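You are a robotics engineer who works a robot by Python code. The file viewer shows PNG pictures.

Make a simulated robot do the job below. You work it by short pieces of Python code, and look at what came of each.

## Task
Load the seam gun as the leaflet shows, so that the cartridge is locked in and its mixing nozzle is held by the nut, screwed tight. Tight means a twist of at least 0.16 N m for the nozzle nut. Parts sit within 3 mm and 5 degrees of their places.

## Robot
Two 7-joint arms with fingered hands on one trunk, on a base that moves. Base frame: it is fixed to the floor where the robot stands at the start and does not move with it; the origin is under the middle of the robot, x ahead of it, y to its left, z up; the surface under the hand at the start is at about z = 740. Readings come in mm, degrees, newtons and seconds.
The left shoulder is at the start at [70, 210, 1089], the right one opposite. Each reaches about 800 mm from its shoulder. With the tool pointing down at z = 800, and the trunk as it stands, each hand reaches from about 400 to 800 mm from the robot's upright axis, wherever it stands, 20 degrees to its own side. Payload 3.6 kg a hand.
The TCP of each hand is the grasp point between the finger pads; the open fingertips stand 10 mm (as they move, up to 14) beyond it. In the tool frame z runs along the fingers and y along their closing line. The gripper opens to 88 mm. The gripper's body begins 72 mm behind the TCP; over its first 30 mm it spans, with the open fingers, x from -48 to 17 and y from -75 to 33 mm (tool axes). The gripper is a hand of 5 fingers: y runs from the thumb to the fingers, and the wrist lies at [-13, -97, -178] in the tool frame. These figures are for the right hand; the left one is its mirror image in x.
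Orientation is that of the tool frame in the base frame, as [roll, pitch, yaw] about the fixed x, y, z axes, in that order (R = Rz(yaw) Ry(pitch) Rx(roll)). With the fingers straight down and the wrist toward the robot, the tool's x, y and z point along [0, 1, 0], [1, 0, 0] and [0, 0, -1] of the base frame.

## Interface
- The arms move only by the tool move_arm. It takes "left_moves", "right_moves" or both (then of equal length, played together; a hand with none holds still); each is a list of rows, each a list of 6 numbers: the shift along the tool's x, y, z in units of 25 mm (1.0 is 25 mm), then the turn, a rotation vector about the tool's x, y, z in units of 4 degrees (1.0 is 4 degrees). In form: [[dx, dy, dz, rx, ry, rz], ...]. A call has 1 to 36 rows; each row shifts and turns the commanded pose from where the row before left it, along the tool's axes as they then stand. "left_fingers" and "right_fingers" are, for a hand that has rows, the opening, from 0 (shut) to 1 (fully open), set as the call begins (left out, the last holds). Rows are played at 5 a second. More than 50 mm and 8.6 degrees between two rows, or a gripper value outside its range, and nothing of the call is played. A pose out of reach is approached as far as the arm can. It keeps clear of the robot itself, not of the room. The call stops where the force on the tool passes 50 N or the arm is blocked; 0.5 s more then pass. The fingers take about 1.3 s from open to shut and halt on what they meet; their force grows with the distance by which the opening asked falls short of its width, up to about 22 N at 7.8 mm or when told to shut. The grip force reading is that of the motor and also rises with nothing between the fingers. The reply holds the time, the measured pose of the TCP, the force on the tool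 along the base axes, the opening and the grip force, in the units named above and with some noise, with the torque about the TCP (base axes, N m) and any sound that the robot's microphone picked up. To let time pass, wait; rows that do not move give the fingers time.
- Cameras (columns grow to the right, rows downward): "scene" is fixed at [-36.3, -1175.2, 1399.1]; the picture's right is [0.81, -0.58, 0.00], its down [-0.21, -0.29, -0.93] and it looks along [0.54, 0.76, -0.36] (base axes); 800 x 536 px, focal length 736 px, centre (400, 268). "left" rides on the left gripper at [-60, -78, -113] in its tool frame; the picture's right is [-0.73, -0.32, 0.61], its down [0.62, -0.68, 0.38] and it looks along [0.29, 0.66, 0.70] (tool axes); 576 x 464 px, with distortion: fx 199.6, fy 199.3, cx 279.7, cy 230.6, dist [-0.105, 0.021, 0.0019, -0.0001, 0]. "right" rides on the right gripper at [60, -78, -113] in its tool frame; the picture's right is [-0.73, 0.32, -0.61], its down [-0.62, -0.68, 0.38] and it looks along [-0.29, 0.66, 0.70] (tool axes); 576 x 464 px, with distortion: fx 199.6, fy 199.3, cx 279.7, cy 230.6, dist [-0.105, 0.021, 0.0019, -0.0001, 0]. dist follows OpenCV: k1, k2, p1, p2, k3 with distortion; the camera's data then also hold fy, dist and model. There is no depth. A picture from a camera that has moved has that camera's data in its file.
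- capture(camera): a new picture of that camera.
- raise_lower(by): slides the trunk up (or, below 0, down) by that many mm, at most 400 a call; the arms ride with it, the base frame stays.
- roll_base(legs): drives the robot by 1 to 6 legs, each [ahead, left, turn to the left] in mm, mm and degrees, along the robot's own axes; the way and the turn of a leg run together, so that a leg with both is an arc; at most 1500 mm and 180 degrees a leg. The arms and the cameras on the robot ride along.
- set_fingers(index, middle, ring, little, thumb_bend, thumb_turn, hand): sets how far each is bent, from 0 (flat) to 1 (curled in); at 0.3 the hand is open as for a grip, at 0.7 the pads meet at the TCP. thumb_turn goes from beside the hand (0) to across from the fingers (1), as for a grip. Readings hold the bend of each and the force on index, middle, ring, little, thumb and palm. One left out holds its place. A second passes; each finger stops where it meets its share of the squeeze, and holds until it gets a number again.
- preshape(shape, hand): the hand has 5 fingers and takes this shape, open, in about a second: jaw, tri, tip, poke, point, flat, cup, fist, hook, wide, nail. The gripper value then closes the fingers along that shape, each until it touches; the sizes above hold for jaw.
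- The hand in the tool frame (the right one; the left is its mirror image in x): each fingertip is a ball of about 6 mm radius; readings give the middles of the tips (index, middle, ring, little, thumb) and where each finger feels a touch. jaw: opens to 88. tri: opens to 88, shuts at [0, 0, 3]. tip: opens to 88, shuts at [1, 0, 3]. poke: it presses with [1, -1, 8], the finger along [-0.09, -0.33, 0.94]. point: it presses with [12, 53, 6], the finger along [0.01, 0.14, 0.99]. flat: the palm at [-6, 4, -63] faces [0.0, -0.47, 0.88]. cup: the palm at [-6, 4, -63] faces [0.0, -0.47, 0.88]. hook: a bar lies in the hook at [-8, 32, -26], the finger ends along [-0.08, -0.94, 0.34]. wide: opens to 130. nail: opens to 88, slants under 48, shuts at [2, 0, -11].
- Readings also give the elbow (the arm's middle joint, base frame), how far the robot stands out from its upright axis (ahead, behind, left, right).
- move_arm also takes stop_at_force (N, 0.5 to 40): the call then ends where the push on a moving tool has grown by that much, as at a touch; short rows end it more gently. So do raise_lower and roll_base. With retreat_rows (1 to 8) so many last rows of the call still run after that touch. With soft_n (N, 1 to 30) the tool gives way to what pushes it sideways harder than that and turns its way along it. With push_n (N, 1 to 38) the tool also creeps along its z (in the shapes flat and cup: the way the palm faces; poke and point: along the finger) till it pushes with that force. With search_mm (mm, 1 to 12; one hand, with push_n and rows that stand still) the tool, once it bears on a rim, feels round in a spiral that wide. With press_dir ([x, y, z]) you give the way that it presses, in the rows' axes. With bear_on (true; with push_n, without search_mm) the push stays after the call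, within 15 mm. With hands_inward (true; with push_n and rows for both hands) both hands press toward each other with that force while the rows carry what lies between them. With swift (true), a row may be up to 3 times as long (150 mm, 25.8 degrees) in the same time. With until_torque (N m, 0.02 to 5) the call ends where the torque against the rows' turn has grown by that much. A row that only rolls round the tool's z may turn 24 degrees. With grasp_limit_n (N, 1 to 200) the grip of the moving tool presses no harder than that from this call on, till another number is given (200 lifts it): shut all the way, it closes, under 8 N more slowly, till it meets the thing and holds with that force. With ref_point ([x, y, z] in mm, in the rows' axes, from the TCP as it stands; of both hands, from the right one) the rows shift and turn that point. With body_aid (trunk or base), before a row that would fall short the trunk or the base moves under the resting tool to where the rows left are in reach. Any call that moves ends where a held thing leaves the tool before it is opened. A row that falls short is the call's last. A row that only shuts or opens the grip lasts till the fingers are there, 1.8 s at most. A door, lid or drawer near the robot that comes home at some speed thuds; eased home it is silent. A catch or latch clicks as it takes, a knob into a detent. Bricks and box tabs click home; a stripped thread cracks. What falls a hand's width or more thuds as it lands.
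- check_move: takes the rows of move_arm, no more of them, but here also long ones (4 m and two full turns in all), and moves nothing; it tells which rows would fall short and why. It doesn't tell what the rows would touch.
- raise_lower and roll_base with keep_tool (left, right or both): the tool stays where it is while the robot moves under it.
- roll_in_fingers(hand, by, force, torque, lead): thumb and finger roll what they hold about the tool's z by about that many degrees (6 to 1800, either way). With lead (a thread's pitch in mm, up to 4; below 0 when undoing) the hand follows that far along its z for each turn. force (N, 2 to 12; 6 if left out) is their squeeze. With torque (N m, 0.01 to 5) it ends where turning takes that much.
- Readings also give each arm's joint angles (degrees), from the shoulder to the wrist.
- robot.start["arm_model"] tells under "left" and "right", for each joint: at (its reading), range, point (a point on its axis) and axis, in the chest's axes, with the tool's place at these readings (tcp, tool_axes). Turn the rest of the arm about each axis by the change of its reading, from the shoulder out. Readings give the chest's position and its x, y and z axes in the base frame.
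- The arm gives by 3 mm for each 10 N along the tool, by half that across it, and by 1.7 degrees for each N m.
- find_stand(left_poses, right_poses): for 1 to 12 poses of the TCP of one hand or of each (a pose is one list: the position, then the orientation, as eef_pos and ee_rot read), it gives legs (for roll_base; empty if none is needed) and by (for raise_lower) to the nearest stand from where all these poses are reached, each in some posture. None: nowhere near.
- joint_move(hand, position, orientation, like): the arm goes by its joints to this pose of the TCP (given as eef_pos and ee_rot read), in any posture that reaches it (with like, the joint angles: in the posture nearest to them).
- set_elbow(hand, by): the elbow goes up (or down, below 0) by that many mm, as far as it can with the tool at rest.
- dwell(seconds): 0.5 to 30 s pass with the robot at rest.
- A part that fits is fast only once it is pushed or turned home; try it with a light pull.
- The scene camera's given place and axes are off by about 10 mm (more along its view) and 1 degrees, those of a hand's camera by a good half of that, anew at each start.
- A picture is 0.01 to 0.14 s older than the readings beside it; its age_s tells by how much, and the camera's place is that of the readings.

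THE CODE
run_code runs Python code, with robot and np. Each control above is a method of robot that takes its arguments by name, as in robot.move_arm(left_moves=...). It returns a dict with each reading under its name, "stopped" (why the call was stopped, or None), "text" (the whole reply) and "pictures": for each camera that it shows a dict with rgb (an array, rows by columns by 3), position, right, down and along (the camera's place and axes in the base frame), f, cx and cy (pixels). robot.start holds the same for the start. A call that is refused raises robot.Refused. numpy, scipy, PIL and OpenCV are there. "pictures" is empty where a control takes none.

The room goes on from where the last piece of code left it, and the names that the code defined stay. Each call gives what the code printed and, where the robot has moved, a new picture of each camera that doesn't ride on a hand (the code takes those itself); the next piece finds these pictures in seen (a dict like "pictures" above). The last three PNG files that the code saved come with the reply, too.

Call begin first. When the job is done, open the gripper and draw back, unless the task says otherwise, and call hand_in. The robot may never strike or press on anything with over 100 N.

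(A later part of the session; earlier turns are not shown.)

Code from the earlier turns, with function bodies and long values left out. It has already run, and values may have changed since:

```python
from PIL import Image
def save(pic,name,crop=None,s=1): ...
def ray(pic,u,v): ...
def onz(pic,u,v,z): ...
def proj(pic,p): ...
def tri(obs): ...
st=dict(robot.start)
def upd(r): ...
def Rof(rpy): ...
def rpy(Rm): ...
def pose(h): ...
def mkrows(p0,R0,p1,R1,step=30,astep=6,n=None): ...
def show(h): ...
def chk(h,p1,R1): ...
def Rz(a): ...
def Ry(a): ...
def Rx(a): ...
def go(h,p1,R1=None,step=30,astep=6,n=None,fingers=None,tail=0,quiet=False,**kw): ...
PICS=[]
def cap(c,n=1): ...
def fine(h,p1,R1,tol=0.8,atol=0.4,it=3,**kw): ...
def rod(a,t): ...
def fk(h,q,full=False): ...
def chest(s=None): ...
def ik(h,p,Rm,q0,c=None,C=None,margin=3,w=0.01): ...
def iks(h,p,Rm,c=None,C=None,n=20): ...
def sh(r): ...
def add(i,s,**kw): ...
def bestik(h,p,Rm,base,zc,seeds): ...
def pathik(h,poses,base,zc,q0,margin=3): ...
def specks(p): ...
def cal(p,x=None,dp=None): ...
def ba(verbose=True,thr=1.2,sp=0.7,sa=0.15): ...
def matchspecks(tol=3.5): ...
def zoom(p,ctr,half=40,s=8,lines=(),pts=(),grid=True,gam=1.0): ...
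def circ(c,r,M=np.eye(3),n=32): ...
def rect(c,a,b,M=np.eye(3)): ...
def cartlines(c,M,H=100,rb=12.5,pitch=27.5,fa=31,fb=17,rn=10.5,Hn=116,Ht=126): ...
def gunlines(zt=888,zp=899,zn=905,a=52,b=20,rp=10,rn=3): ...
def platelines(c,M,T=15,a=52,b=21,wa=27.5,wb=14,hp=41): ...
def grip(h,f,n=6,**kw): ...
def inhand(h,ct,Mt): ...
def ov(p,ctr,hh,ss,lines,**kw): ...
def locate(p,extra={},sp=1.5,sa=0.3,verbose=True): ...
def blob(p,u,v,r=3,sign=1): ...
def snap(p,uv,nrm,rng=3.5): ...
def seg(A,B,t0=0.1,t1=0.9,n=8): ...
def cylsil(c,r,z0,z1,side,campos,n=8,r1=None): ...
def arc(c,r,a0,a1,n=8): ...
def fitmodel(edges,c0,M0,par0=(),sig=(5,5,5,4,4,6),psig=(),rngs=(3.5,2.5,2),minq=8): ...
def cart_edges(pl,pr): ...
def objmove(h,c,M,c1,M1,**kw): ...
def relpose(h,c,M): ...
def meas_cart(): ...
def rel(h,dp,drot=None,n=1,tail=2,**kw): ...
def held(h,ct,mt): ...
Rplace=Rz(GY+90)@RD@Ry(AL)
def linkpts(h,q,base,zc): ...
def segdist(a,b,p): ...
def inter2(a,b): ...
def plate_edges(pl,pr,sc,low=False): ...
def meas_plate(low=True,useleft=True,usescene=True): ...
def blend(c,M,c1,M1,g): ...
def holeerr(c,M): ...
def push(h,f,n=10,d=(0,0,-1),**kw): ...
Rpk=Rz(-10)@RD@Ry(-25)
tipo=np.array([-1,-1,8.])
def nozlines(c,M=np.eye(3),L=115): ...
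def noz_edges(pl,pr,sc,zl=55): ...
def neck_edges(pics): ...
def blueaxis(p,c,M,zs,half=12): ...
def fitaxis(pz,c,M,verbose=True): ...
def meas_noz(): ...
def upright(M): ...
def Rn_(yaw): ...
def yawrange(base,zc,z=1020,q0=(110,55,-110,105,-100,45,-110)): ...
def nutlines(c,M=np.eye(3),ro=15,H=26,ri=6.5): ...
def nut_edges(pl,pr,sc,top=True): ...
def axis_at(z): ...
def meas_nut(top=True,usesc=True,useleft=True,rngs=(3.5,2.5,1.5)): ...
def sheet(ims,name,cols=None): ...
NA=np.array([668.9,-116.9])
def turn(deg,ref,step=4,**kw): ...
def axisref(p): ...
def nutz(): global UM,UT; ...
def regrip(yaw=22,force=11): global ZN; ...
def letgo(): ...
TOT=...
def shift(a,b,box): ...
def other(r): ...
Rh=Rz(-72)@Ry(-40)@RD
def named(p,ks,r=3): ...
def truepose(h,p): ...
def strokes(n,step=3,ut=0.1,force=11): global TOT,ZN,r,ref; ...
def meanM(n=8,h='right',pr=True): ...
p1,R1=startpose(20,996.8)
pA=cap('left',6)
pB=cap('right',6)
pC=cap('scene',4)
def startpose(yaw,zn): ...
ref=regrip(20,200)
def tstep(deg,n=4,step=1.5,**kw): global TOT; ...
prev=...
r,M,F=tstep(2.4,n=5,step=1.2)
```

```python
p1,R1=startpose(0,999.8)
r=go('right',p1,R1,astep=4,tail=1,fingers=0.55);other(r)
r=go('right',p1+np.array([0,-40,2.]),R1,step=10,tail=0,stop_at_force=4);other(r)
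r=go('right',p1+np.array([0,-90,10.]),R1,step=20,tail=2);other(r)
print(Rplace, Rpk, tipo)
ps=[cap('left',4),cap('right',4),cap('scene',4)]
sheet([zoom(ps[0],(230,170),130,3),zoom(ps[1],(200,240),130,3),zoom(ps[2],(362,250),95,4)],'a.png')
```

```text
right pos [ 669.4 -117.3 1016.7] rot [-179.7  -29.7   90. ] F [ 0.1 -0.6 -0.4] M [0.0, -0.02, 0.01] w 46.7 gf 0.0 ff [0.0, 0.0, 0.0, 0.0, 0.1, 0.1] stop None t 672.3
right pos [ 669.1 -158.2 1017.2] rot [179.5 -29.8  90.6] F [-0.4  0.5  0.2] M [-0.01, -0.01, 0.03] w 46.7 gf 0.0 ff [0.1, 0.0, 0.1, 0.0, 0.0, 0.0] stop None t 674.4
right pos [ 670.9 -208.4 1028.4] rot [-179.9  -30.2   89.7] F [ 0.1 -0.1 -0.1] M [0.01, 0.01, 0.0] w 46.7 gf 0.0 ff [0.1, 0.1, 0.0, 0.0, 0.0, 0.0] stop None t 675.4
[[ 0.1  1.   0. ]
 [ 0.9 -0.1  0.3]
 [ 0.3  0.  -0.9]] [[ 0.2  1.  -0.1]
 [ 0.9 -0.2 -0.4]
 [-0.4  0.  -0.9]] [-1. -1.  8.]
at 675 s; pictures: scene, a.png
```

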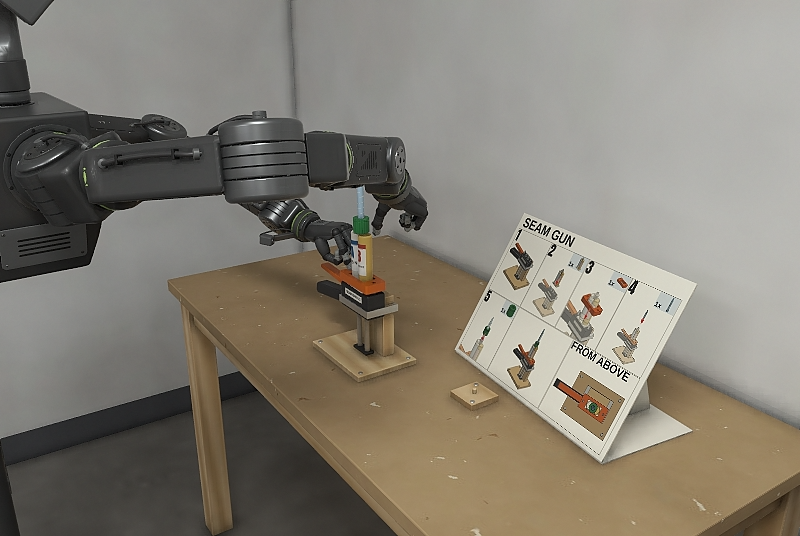

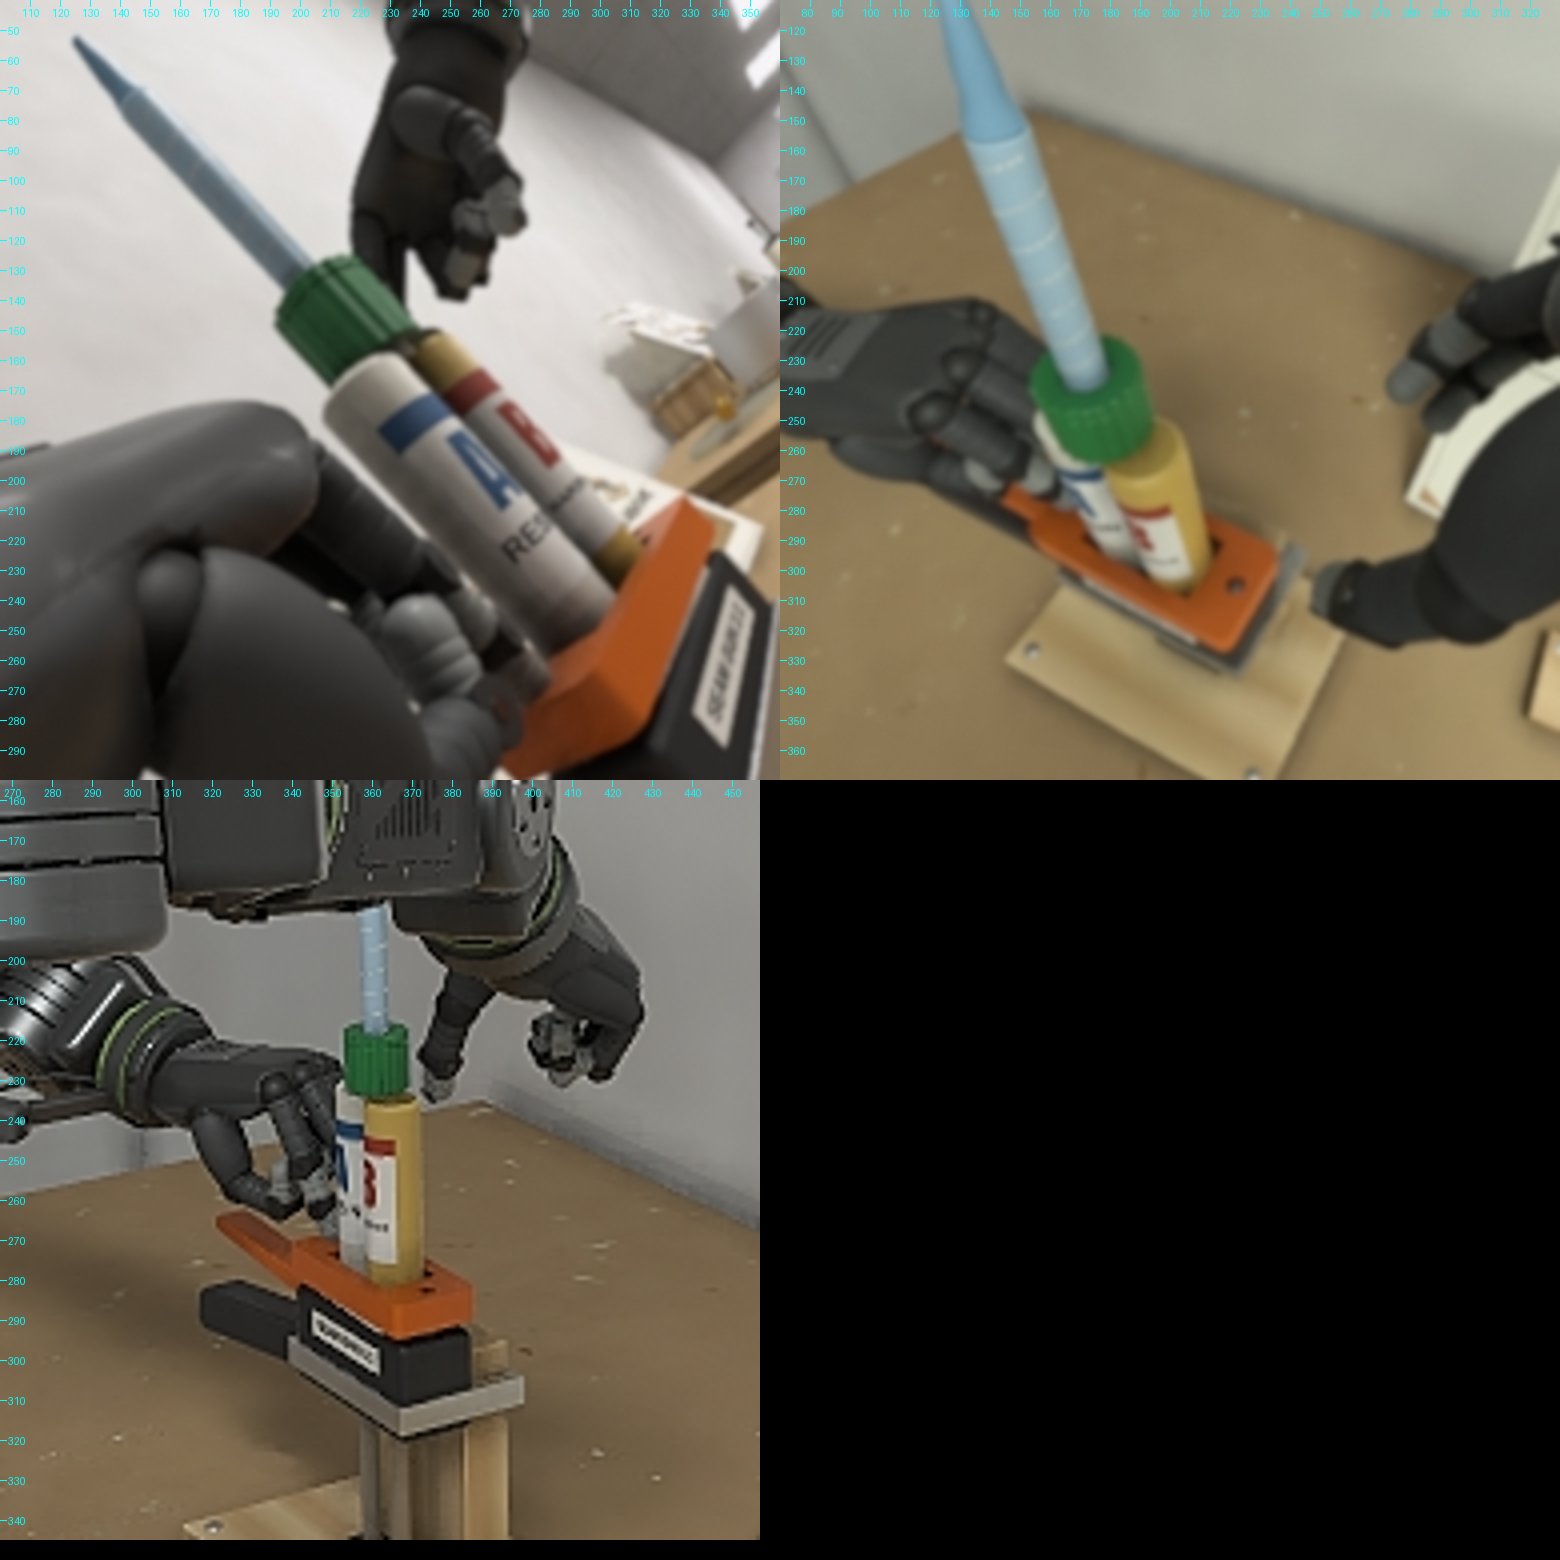

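```python
print(np.round(Rplace,3).tolist())
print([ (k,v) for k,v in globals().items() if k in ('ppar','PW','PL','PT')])
r=go('right',[664,-205,935],Rplace,step=20,astep=4,tail=2,fingers=0.8);other(r)
p=cap('right',3);locate(p,named(p,['A'],3),verbose=False);print(truepose('right',p)[0],st['right_fingertips'])
sheet([Image.fromarray(p['rgb']),zoom(cap('scene',2),(375,260),90,4)],'a.png')
```

```text
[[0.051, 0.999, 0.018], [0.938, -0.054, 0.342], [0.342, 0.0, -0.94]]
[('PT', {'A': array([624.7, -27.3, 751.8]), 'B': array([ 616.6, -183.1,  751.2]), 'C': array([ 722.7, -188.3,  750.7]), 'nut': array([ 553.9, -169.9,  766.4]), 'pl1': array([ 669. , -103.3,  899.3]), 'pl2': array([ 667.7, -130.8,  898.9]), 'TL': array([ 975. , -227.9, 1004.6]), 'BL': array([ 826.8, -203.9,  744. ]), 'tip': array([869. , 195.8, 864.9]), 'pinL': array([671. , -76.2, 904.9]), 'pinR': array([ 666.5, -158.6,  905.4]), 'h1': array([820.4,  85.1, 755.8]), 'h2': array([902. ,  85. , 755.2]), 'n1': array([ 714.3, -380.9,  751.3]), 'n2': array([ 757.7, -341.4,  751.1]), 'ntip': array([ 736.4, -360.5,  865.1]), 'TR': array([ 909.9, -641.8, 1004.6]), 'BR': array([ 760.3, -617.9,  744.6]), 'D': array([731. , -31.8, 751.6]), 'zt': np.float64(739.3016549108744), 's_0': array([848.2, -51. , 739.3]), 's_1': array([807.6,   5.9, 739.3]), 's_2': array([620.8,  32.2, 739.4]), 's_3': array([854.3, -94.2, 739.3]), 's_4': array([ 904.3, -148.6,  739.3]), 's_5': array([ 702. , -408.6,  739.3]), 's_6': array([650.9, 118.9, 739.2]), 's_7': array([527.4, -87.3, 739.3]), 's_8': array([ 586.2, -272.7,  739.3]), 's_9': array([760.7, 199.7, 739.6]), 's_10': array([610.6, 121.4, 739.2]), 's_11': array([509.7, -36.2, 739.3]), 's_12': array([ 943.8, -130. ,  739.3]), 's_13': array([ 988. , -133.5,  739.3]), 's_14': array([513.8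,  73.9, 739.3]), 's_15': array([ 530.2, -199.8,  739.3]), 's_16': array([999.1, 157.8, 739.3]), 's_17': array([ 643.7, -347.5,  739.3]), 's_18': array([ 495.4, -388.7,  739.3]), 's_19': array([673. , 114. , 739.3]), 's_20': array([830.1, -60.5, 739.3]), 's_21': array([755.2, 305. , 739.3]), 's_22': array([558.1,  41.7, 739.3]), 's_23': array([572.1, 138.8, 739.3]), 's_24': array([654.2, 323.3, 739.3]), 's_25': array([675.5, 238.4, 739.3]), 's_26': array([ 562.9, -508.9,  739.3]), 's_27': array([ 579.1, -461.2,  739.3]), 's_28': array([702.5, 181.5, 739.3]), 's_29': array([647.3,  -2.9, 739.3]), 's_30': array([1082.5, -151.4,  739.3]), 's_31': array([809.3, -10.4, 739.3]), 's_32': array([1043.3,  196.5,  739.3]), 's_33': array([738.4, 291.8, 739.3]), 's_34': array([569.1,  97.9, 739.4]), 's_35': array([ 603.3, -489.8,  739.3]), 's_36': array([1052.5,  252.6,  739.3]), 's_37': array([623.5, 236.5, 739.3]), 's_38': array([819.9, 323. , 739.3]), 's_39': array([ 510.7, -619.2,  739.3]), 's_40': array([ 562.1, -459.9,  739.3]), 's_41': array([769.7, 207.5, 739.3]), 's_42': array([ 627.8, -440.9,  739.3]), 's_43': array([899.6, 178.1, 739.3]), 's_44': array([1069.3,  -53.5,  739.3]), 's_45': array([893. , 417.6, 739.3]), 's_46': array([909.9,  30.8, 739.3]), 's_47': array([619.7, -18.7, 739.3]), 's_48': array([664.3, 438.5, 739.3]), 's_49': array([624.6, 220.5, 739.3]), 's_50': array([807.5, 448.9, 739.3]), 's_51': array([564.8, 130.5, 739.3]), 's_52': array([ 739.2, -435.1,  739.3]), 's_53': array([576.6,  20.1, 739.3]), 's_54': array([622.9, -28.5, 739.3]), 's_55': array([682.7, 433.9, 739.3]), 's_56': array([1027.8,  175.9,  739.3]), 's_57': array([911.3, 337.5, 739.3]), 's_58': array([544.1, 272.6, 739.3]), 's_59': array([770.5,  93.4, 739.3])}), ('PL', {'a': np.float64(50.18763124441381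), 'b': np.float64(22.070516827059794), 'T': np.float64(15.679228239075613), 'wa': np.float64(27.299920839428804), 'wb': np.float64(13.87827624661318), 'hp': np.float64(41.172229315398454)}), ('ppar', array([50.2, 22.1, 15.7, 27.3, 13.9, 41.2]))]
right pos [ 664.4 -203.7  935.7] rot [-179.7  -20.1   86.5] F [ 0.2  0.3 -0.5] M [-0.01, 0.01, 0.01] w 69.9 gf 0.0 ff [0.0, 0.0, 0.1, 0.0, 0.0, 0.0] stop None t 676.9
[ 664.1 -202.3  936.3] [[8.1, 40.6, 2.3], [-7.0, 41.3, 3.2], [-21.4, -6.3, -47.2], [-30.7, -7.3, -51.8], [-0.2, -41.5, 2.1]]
at 677 s; pictures: scene, a.png
```

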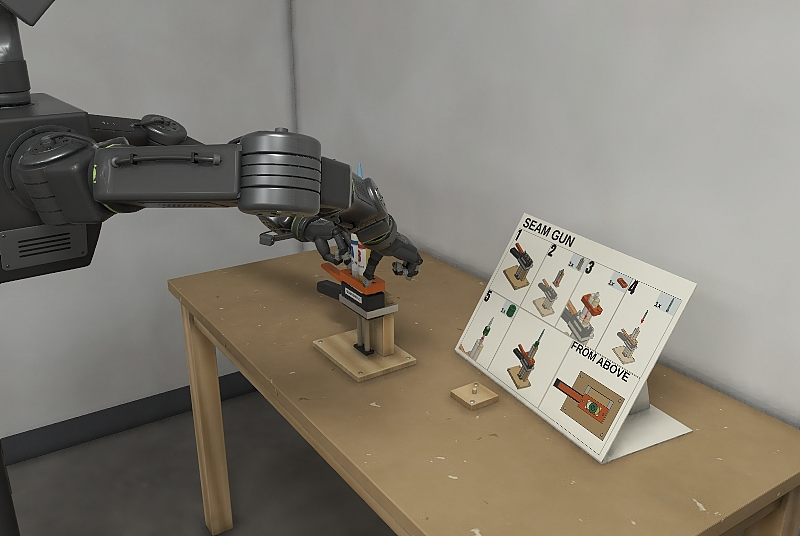

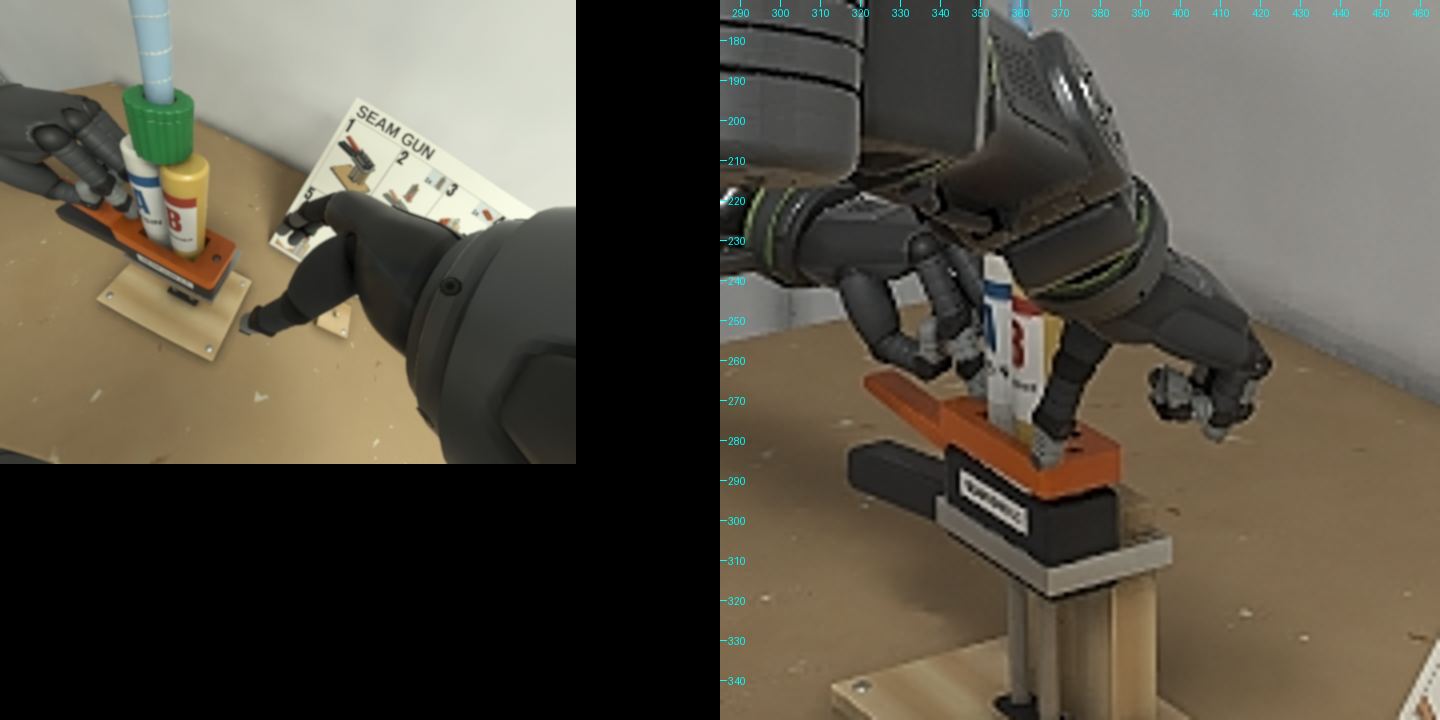

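```python
r=go('right',[666,-175,910],Rplace,step=12,tail=0,stop_at_force=4);other(r)
r=go('right',[667.3,-152,906],Rplace,step=8,tail=2,stop_at_force=4);other(r)
p=cap('right',3);locate(p,named(p,['A'],3),verbose=False);tp=truepose('right',p)[0];print(tp)
if not r['stopped']:
    e=np.array([667.3,-152,906])-tp
    if np.linalg.norm(e)>1.3: rel('right',0.6*e,n=1,tail=1)
    r=upd(robot.move_arm(right_moves=[[0]*6]*8,right_fingers=0.0,grasp_limit_n=18));show('right');other(r);print(st['right_touch'])
p=cap('right',3)
sheet([Image.fromarray(p['rgb']),zoom(cap('left',2),(290,210),110,3)],'a.png')
```

```text
right pos [ 666.3 -176.4  908.3] rot [180.  -19.8  87.2] F [-0.6 -0.1  0. ] M [0.01, 0.0, 0.03] w 69.9 gf 0.1 ff [0.0, 0.0, 0.0, 0.0, 0.0, 0.1] stop None t 678.9
right pos [ 666.5 -153.5  906.2] rot [-180.   -19.9   86.6] F [-0.3 -0.3 -0.3] M [0.0, -0.01, 0.0] w 69.9 gf 0.1 ff [0.0, 0.0, 0.1, 0.0, 0.0, 0.0] stop None t 680.5
[ 665.7 -152.3  905.5]
right pos [ 666.5 -153.4  906.3] rot [-180.   -20.    86.6] F [ 0.2 -0.7 -1.1] M [0.02, 0.0, -0.01] w 69.9 gf 0.0 ff [0.0, 0.0, 0.0, 0.0, 0.0, 0.0] stop None t 681.0
right pos [ 667.  -153.2  906.1] rot [180.  -19.9  86.7] F [ 1.8  0.7 -0.2] M [0.02, 0.02, -0.05] w 35.0 gf 17.8 ff [9.1, 10.3, 0.0, 0.0, 18.1, 0.0] stop None t 684.2
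[[8.5, 21.2, 3.2], [-7.5, 20.9, 3.3], None, None, [0.0, -23.0, 1.7]]
at 684 s; pictures: scene, a.png
```

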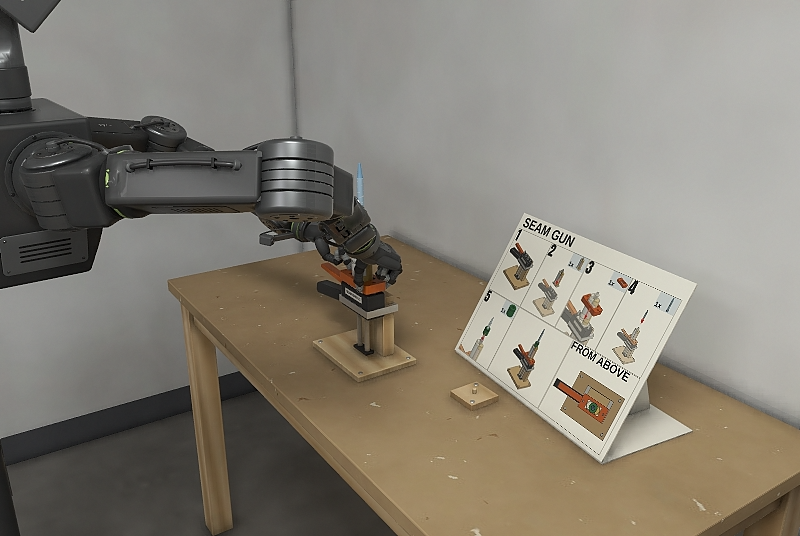

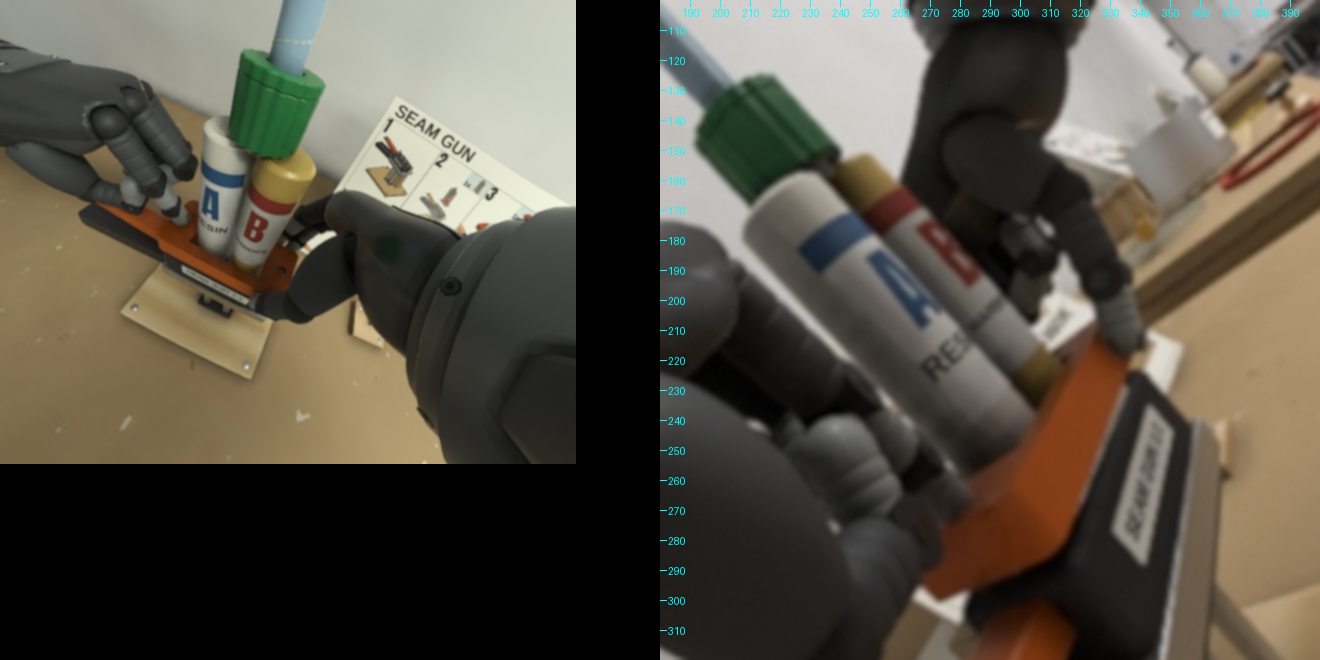

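```python
r=push('right',10,n=10);show('left')
r=rel('right',[0,0,0.8],n=1,tail=3);other(r)
r=rel('left',[0,3,8],n=2,tail=1);other(r)
r=rel('left',[0,40,55],n=4,tail=2);other(r)
show('right')
pL=cap('left',3)
sheet([Image.fromarray(pL['rgb']),Image.fromarray(cap('right',2)['rgb'])],'a.png')
```

```text
right pos [ 667.3 -153.5  903.6] rot [179.7 -20.   86.8] F [-0.6 -1.  10.3] M [0.05, 0.04, -0.01] w 35.2 gf 18.0 ff [8.4, 10.1, 0.1, 0.1, 19.0, 0.1] stop None t 686.4
mean [0.2, -0.88, 8.51]
left pos [670.7 -71.9 915.8] rot [139.2   0.1  17.8] F [ 2.2 -4.  17.5] M [-0.09, 0.02, 0.05] w 0.0 gf 0.0 ff [18.8, 0.0, 0.0, 0.1, 0.0, 0.1] stop None t 686.4
right pos [ 667.2 -153.7  903.7] rot [179.7 -20.   86.9] F [-0.6 -0.4  8.5] M [0.06, 0.04, -0.03] w 35.1 gf 17.9 ff [8.8, 10.6, 0.0, 0.0, 18.4, 0.0] stop None t 687.5
left pos [670.  -66.  917.9] rot [139.8   0.2  18.1] F [-0.3 -0.4  5.1] M [-0.02, 0.05, 0.06] w 0.0 gf 0.0 ff [5.0, 0.1, 0.1, 0.0, 0.0, 0.0] stop None t 688.7
left pos [672.3 -23.6 970.8] rot [139.8   0.1  18. ] F [-0.3  0.9  0.4] M [0.0, 0.0, 0.0] w 0.0 gf 0.0 ff [0.1, 0.0, 0.1, 0.0, 0.0, 0.0] stop None t 690.2
right pos [ 667.5 -153.6  903.5] rot [179.8 -20.   86.8] F [-1.3 -1.6  9.7] M [0.04, 0.03, 0.04] w 35.3 gf 17.9 ff [8.3, 10.0, 0.1, 0.1, 18.9, 0.0] stop None t 690.2
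at 690 s; pictures: scene, a.png
```

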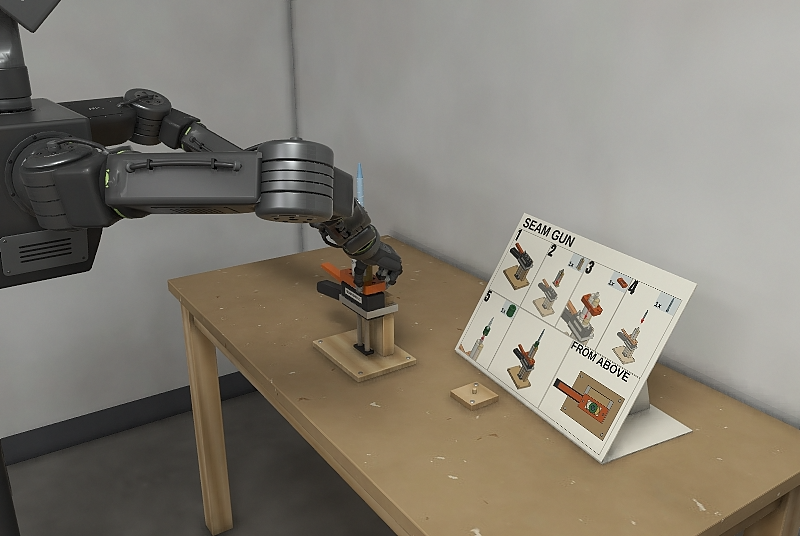

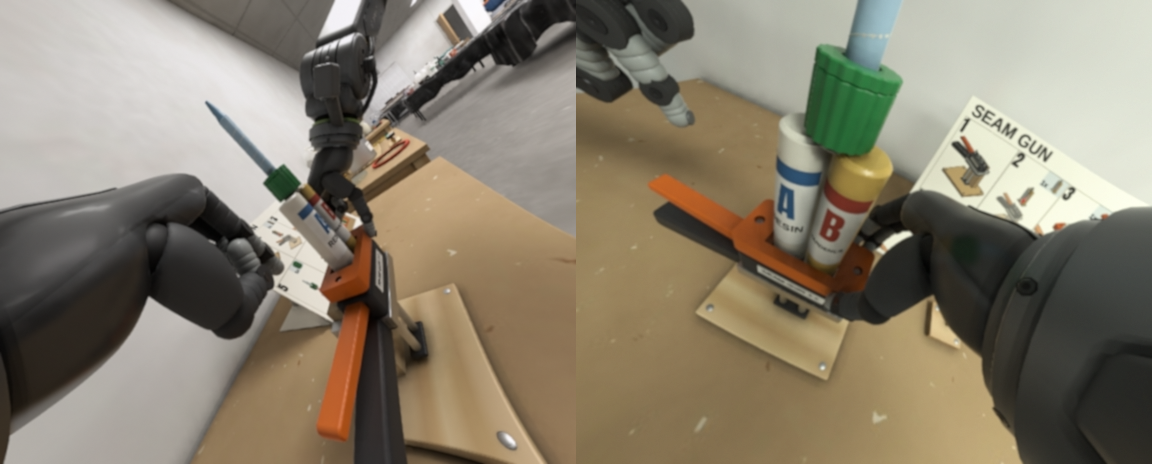

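```python
z0=st['right_eef_pos'][2]
for k in range(8):
    r=rel('right',[0,0,1.5 if st['right_wrist_force'][2]>2 else 0.8],n=1,tail=3,quiet=True);other(r)
    print(round(st['right_eef_pos'][2],1),st['right_mean force'],st['right_touch'][4])
    if st['right_mean force'][2]<-3 or 'heard' in r['text'] or st['right_eef_pos'][2]>z0+7: break
pL2=cap('left',3)
sheet([zoom(pL,(355,270),60,6),zoom(pL2,(355,270),60,6)],'a.png')
```

```text
904.0 [-0.93, -0.24, 7.14] [0.1, -22.7, 2.5]
904.5 [-0.86, -0.09, 4.65] [-0.6, -24.4, 1.5]
904.7 [0.62, 1.02, 2.62] [-0.1, -23.0, 2.0]
904.8 [0.1, 0.97, 2.56] [0.4, -23.8, 2.0]
905.7 [0.16, 1.73, -0.07] [0.3, -24.3, 1.9]
   >> ['heard: pop']
907.3 [-0.16, 1.58, -1.28] [-1.5, -24.1, 2.3]
at 696 s; pictures: scene, a.png
```

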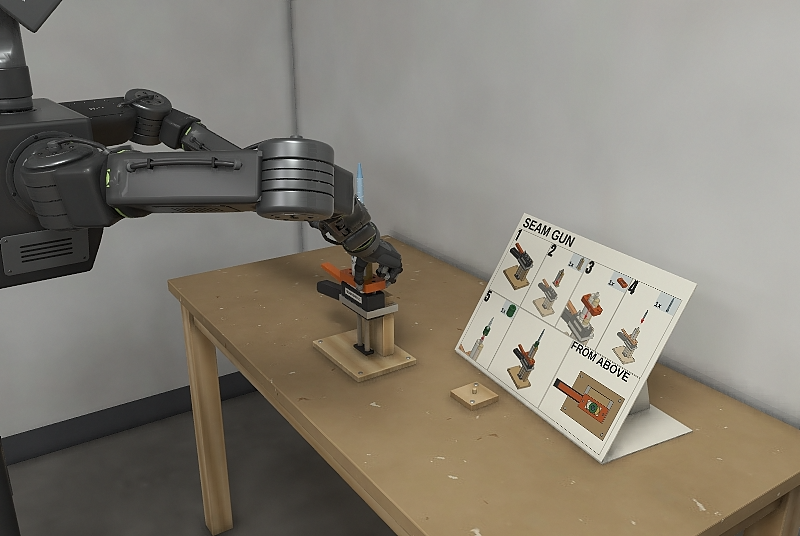

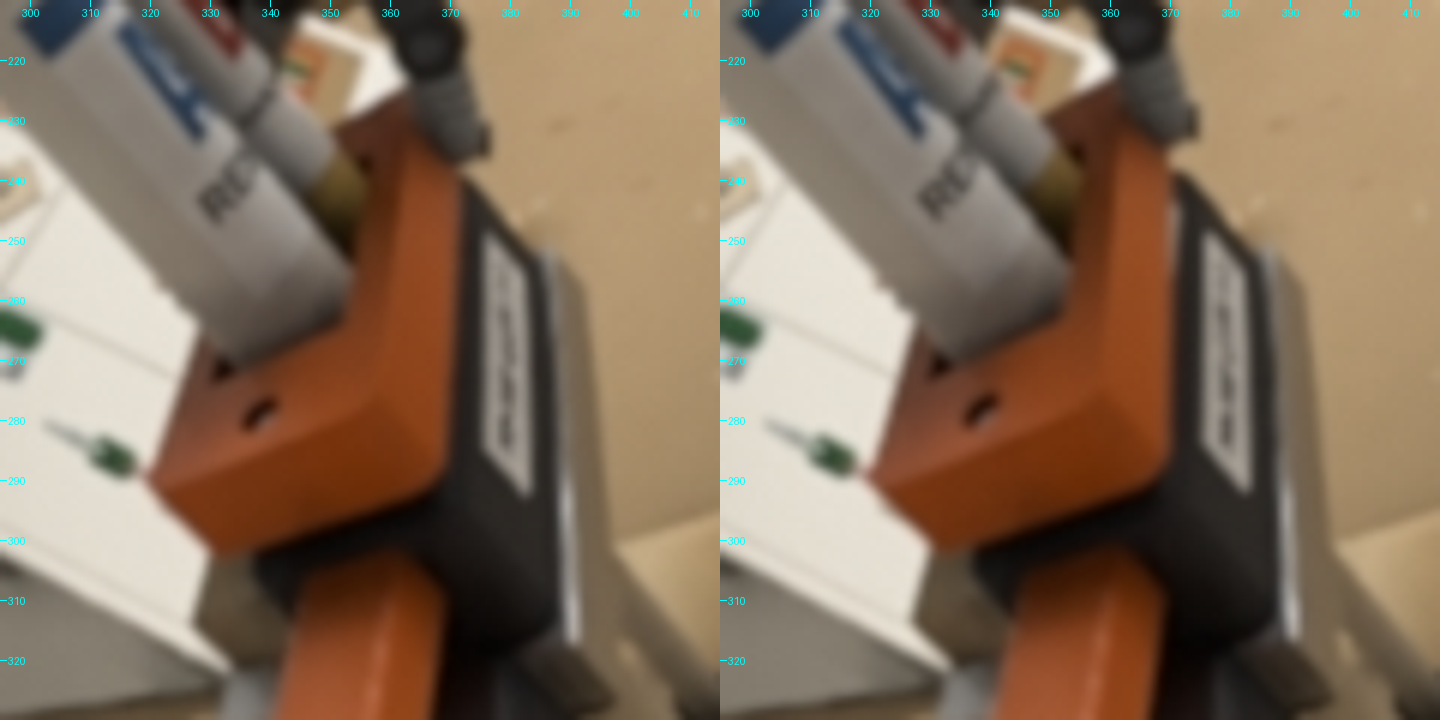

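```python
r=push('right',12,n=14)
pL3=cap('left',3)
sheet([zoom(pL,(355,270),60,6),zoom(pL3,(355,270),60,6)],'a.png')
```

```text
right pos [ 668.8 -152.5  903.3] rot [179.6 -20.   86.9] F [-0.2 -0.2 12. ] M [0.01, 0.06, -0.02] w 34.9 gf 17.9 ff [8.6, 9.8, 0.0, 0.0, 18.8, 0.1] stop None t 698.7
mean [-0.19, -0.32, 10.24]
at 699 s; pictures: scene, a.png
```

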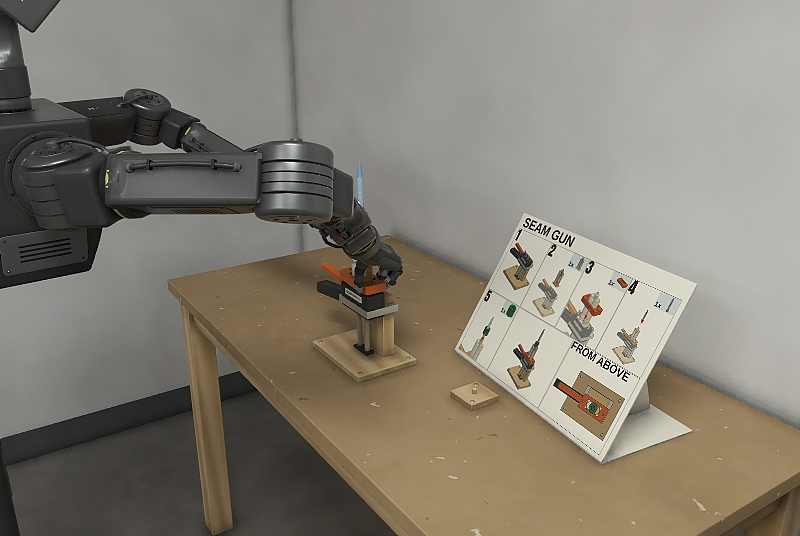

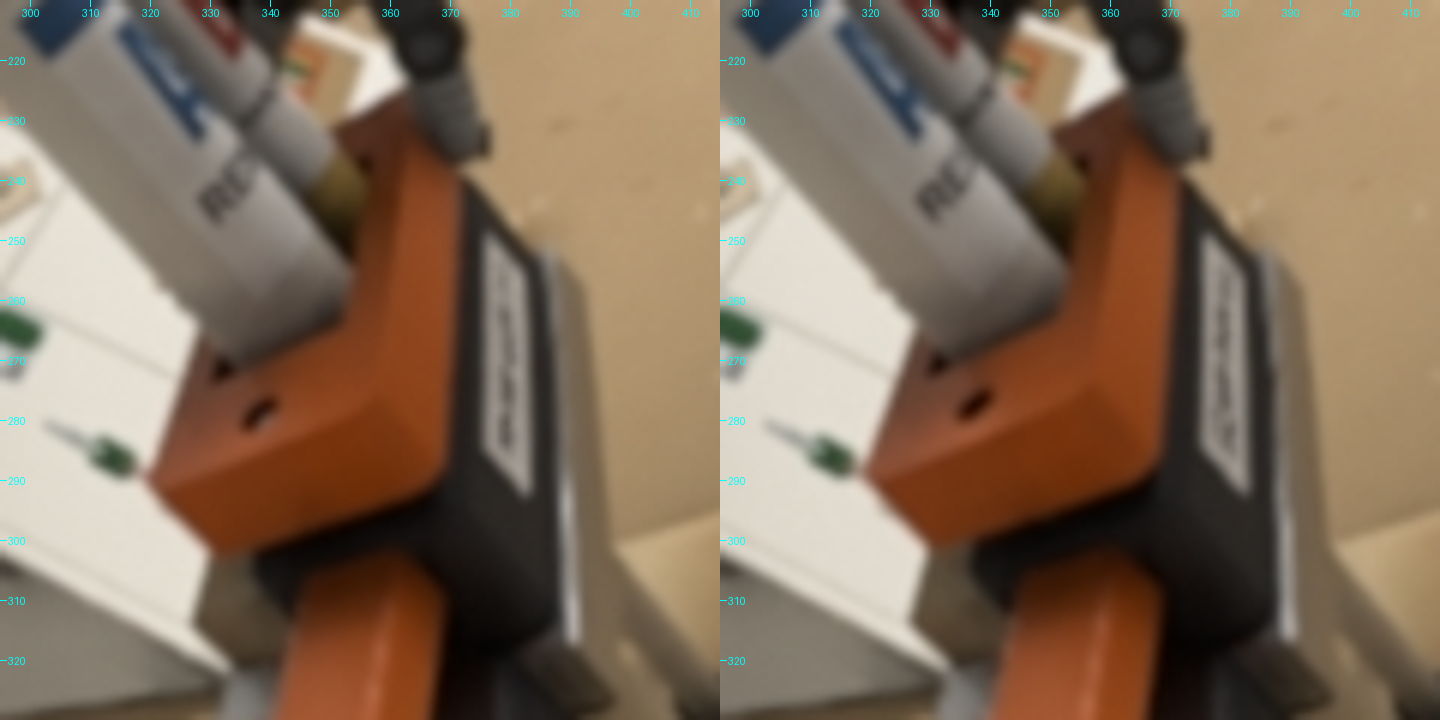

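```python
r=go('left',[671,-62,928],Rh,step=15,tail=2,stop_at_force=4);other(r)
p=cap('left',3);locate(p,named(p,['A','B'],3),verbose=False);tp=truepose('left',p)[0];print('true',tp)
r=go('left',[670.8,-69.5,920],Rh,step=5,tail=2,stop_at_force=4);other(r)
p=cap('right',3)
sheet([zoom(p,(185,205),50,7),zoom(cap('left',2),(280,260),50,7)],'a.png')
```

```text
left pos [670.7 -61.6 927.7] rot [139.7   0.1  18. ] F [-0.5  0.3  0.7] M [-0.01, 0.0, -0.02] w 0.0 gf 0.1 ff [0.0, 0.0, 0.0, 0.1, 0.1, 0.1] stop None t 701.5
true [672.  -62.  928.1]
left pos [670.3 -71.2 920.5] rot [140.1  -0.3  18.1] F [-0.2 -0.1  1. ] M [0.02, 0.01, 0.02] w 0.0 gf 0.0 ff [0.0, 0.1, 0.0, 0.0, 0.1, 0.0] stop None t 702.7
at 703 s; pictures: scene, a.png
```

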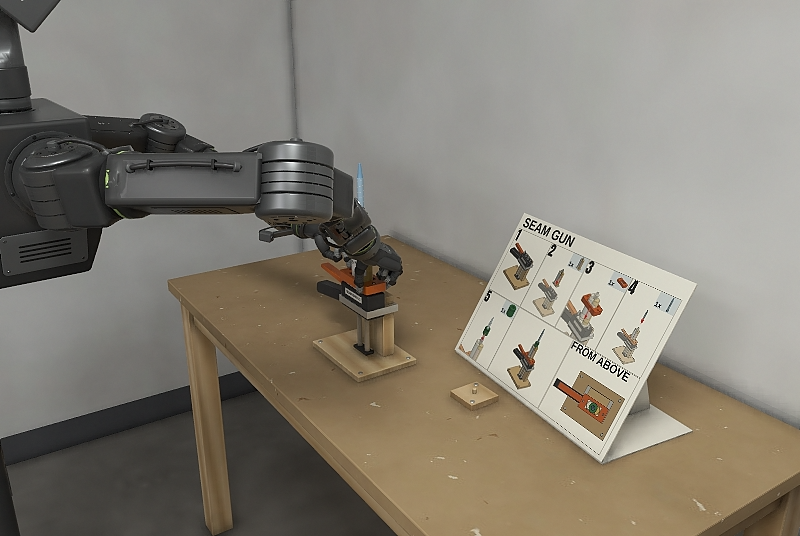

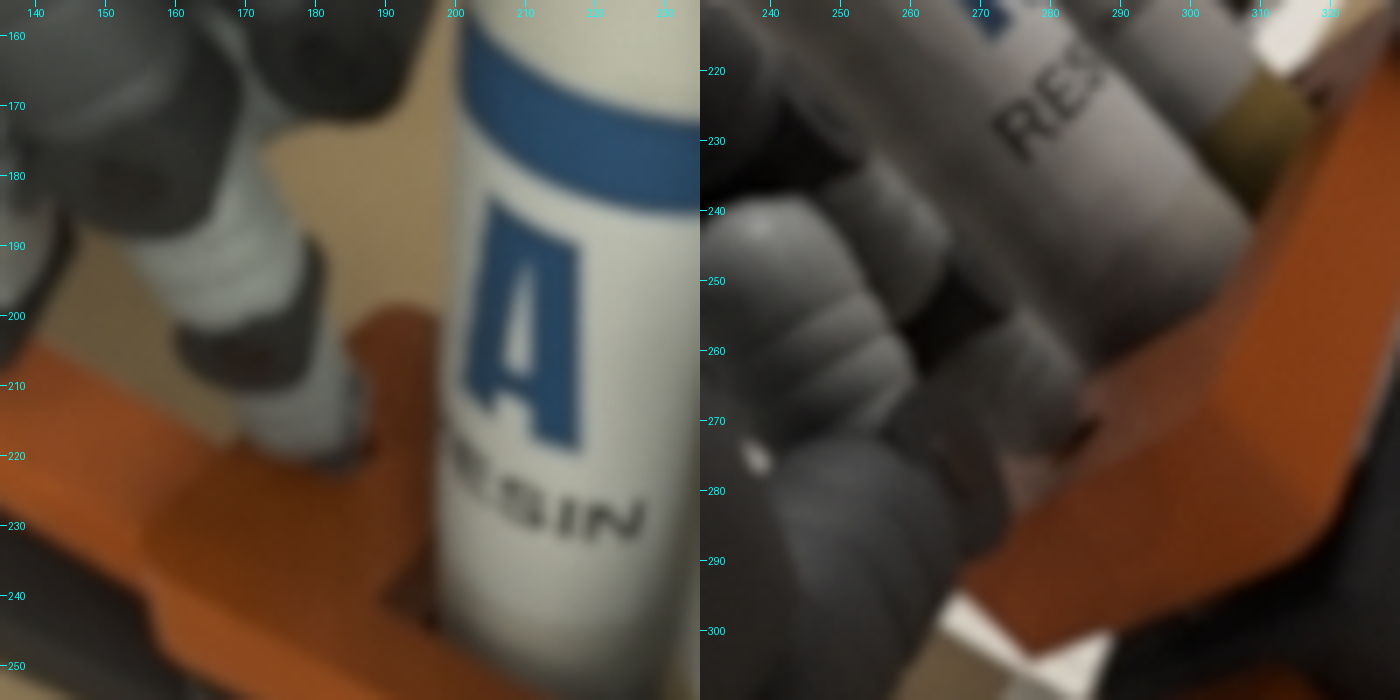

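```python
r=push('left',8,n=8);show('right')
r=push('left',16,n=10,bear_on=True);show('right')
```

```text
left pos [669.9 -71.4 913.6] rot [140.1   0.   18. ] F [0.7 0.  9.4] M [-0.06, 0.02, 0.02] w 0.0 gf 0.1 ff [10.3, 0.0, 0.1, 0.0, 0.0, 0.0] stop None t 704.9
mean [0.26, 0.77, 5.29]
right pos [ 668.7 -152.8  903.4] rot [179.6 -20.   87.2] F [ 0.9 -0.7 11.4] M [0.02, 0.05, 0.05] w 35.1 gf 17.8 ff [8.8, 9.8, 0.1, 0.0, 18.2, 0.0] stop None t 704.9
left pos [669.7 -72.  914.8] rot [139.8   0.   17.8] F [-1.3 -1.6 16.1] M [-0.13, 0.04, -0.06] w 0.0 gf 0.1 ff [17.1, 0.0, 0.0, 0.2, 0.1, 0.0] stop None t 707.1
mean [1.49, 0.79, 15.47]
right pos [ 666.9 -152.8  903.7] rot [179.5 -20.   86.9] F [ 2.  -0.5 11.2] M [0.01, 0.0, -0.01] w 35.1 gf 18.6 ff [9.4, 9.3, 0.0, 0.0, 17.3, 0.1] stop None t 707.1
at 707 s; pictures: scene
```

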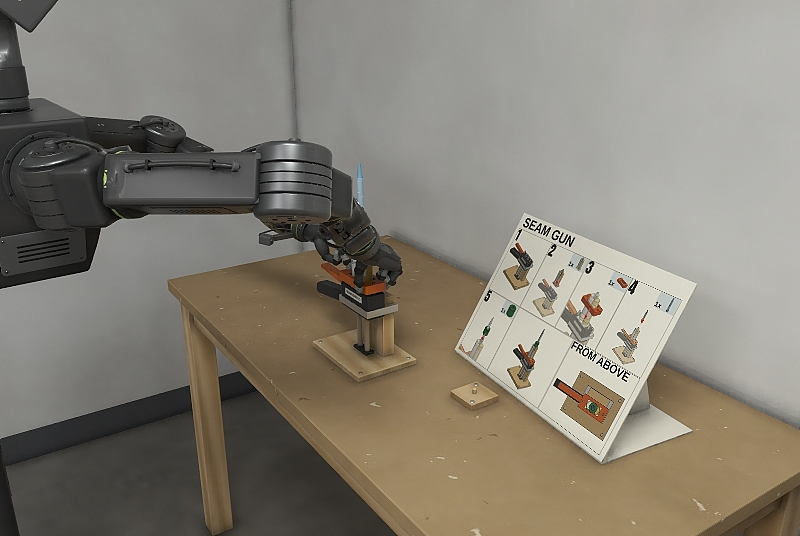

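```python
print(st['heard'])
r=push('right',17,n=10,grasp_limit_n=200);show('left');print(st['right_touch'])
ps=[cap('left',4),cap('right',4)]
old=[p for p in PICS if p['cam']=='left' and abs(p['st']['time_s']-684.2)<0.3]
print(len(old))
sheet([zoom(old[-1],(315,255),55,7),zoom(ps[0],(315,255),55,7)],'a.png')
```

```text
pop
right pos [ 667.4 -153.2  902.4] rot [179.4 -20.1  87. ] F [-0.4 -2.1 17.9] M [0.03, 0.04, 0.05] w 34.7 gf 22.0 ff [11.0, 11.2, 0.1, 0.0, 22.2, 0.0] stop None t 709.4
mean [0.37, -1.31, 15.93]
left pos [669.6 -71.9 914.8] rot [139.9   0.   17.8] F [-0.4 -1.7 14.2] M [-0.13, 0.03, -0.06] w 0.0 gf 0.0 ff [15.9, 0.0, 0.1, 0.1, 0.0, 0.0] stop None t 709.4
[[7.9, 21.4, 3.1], [-6.8, 20.3, 2.7], None, None, [0.4, -23.3, 1.6]]
1
at 709 s; pictures: scene, a.png
```

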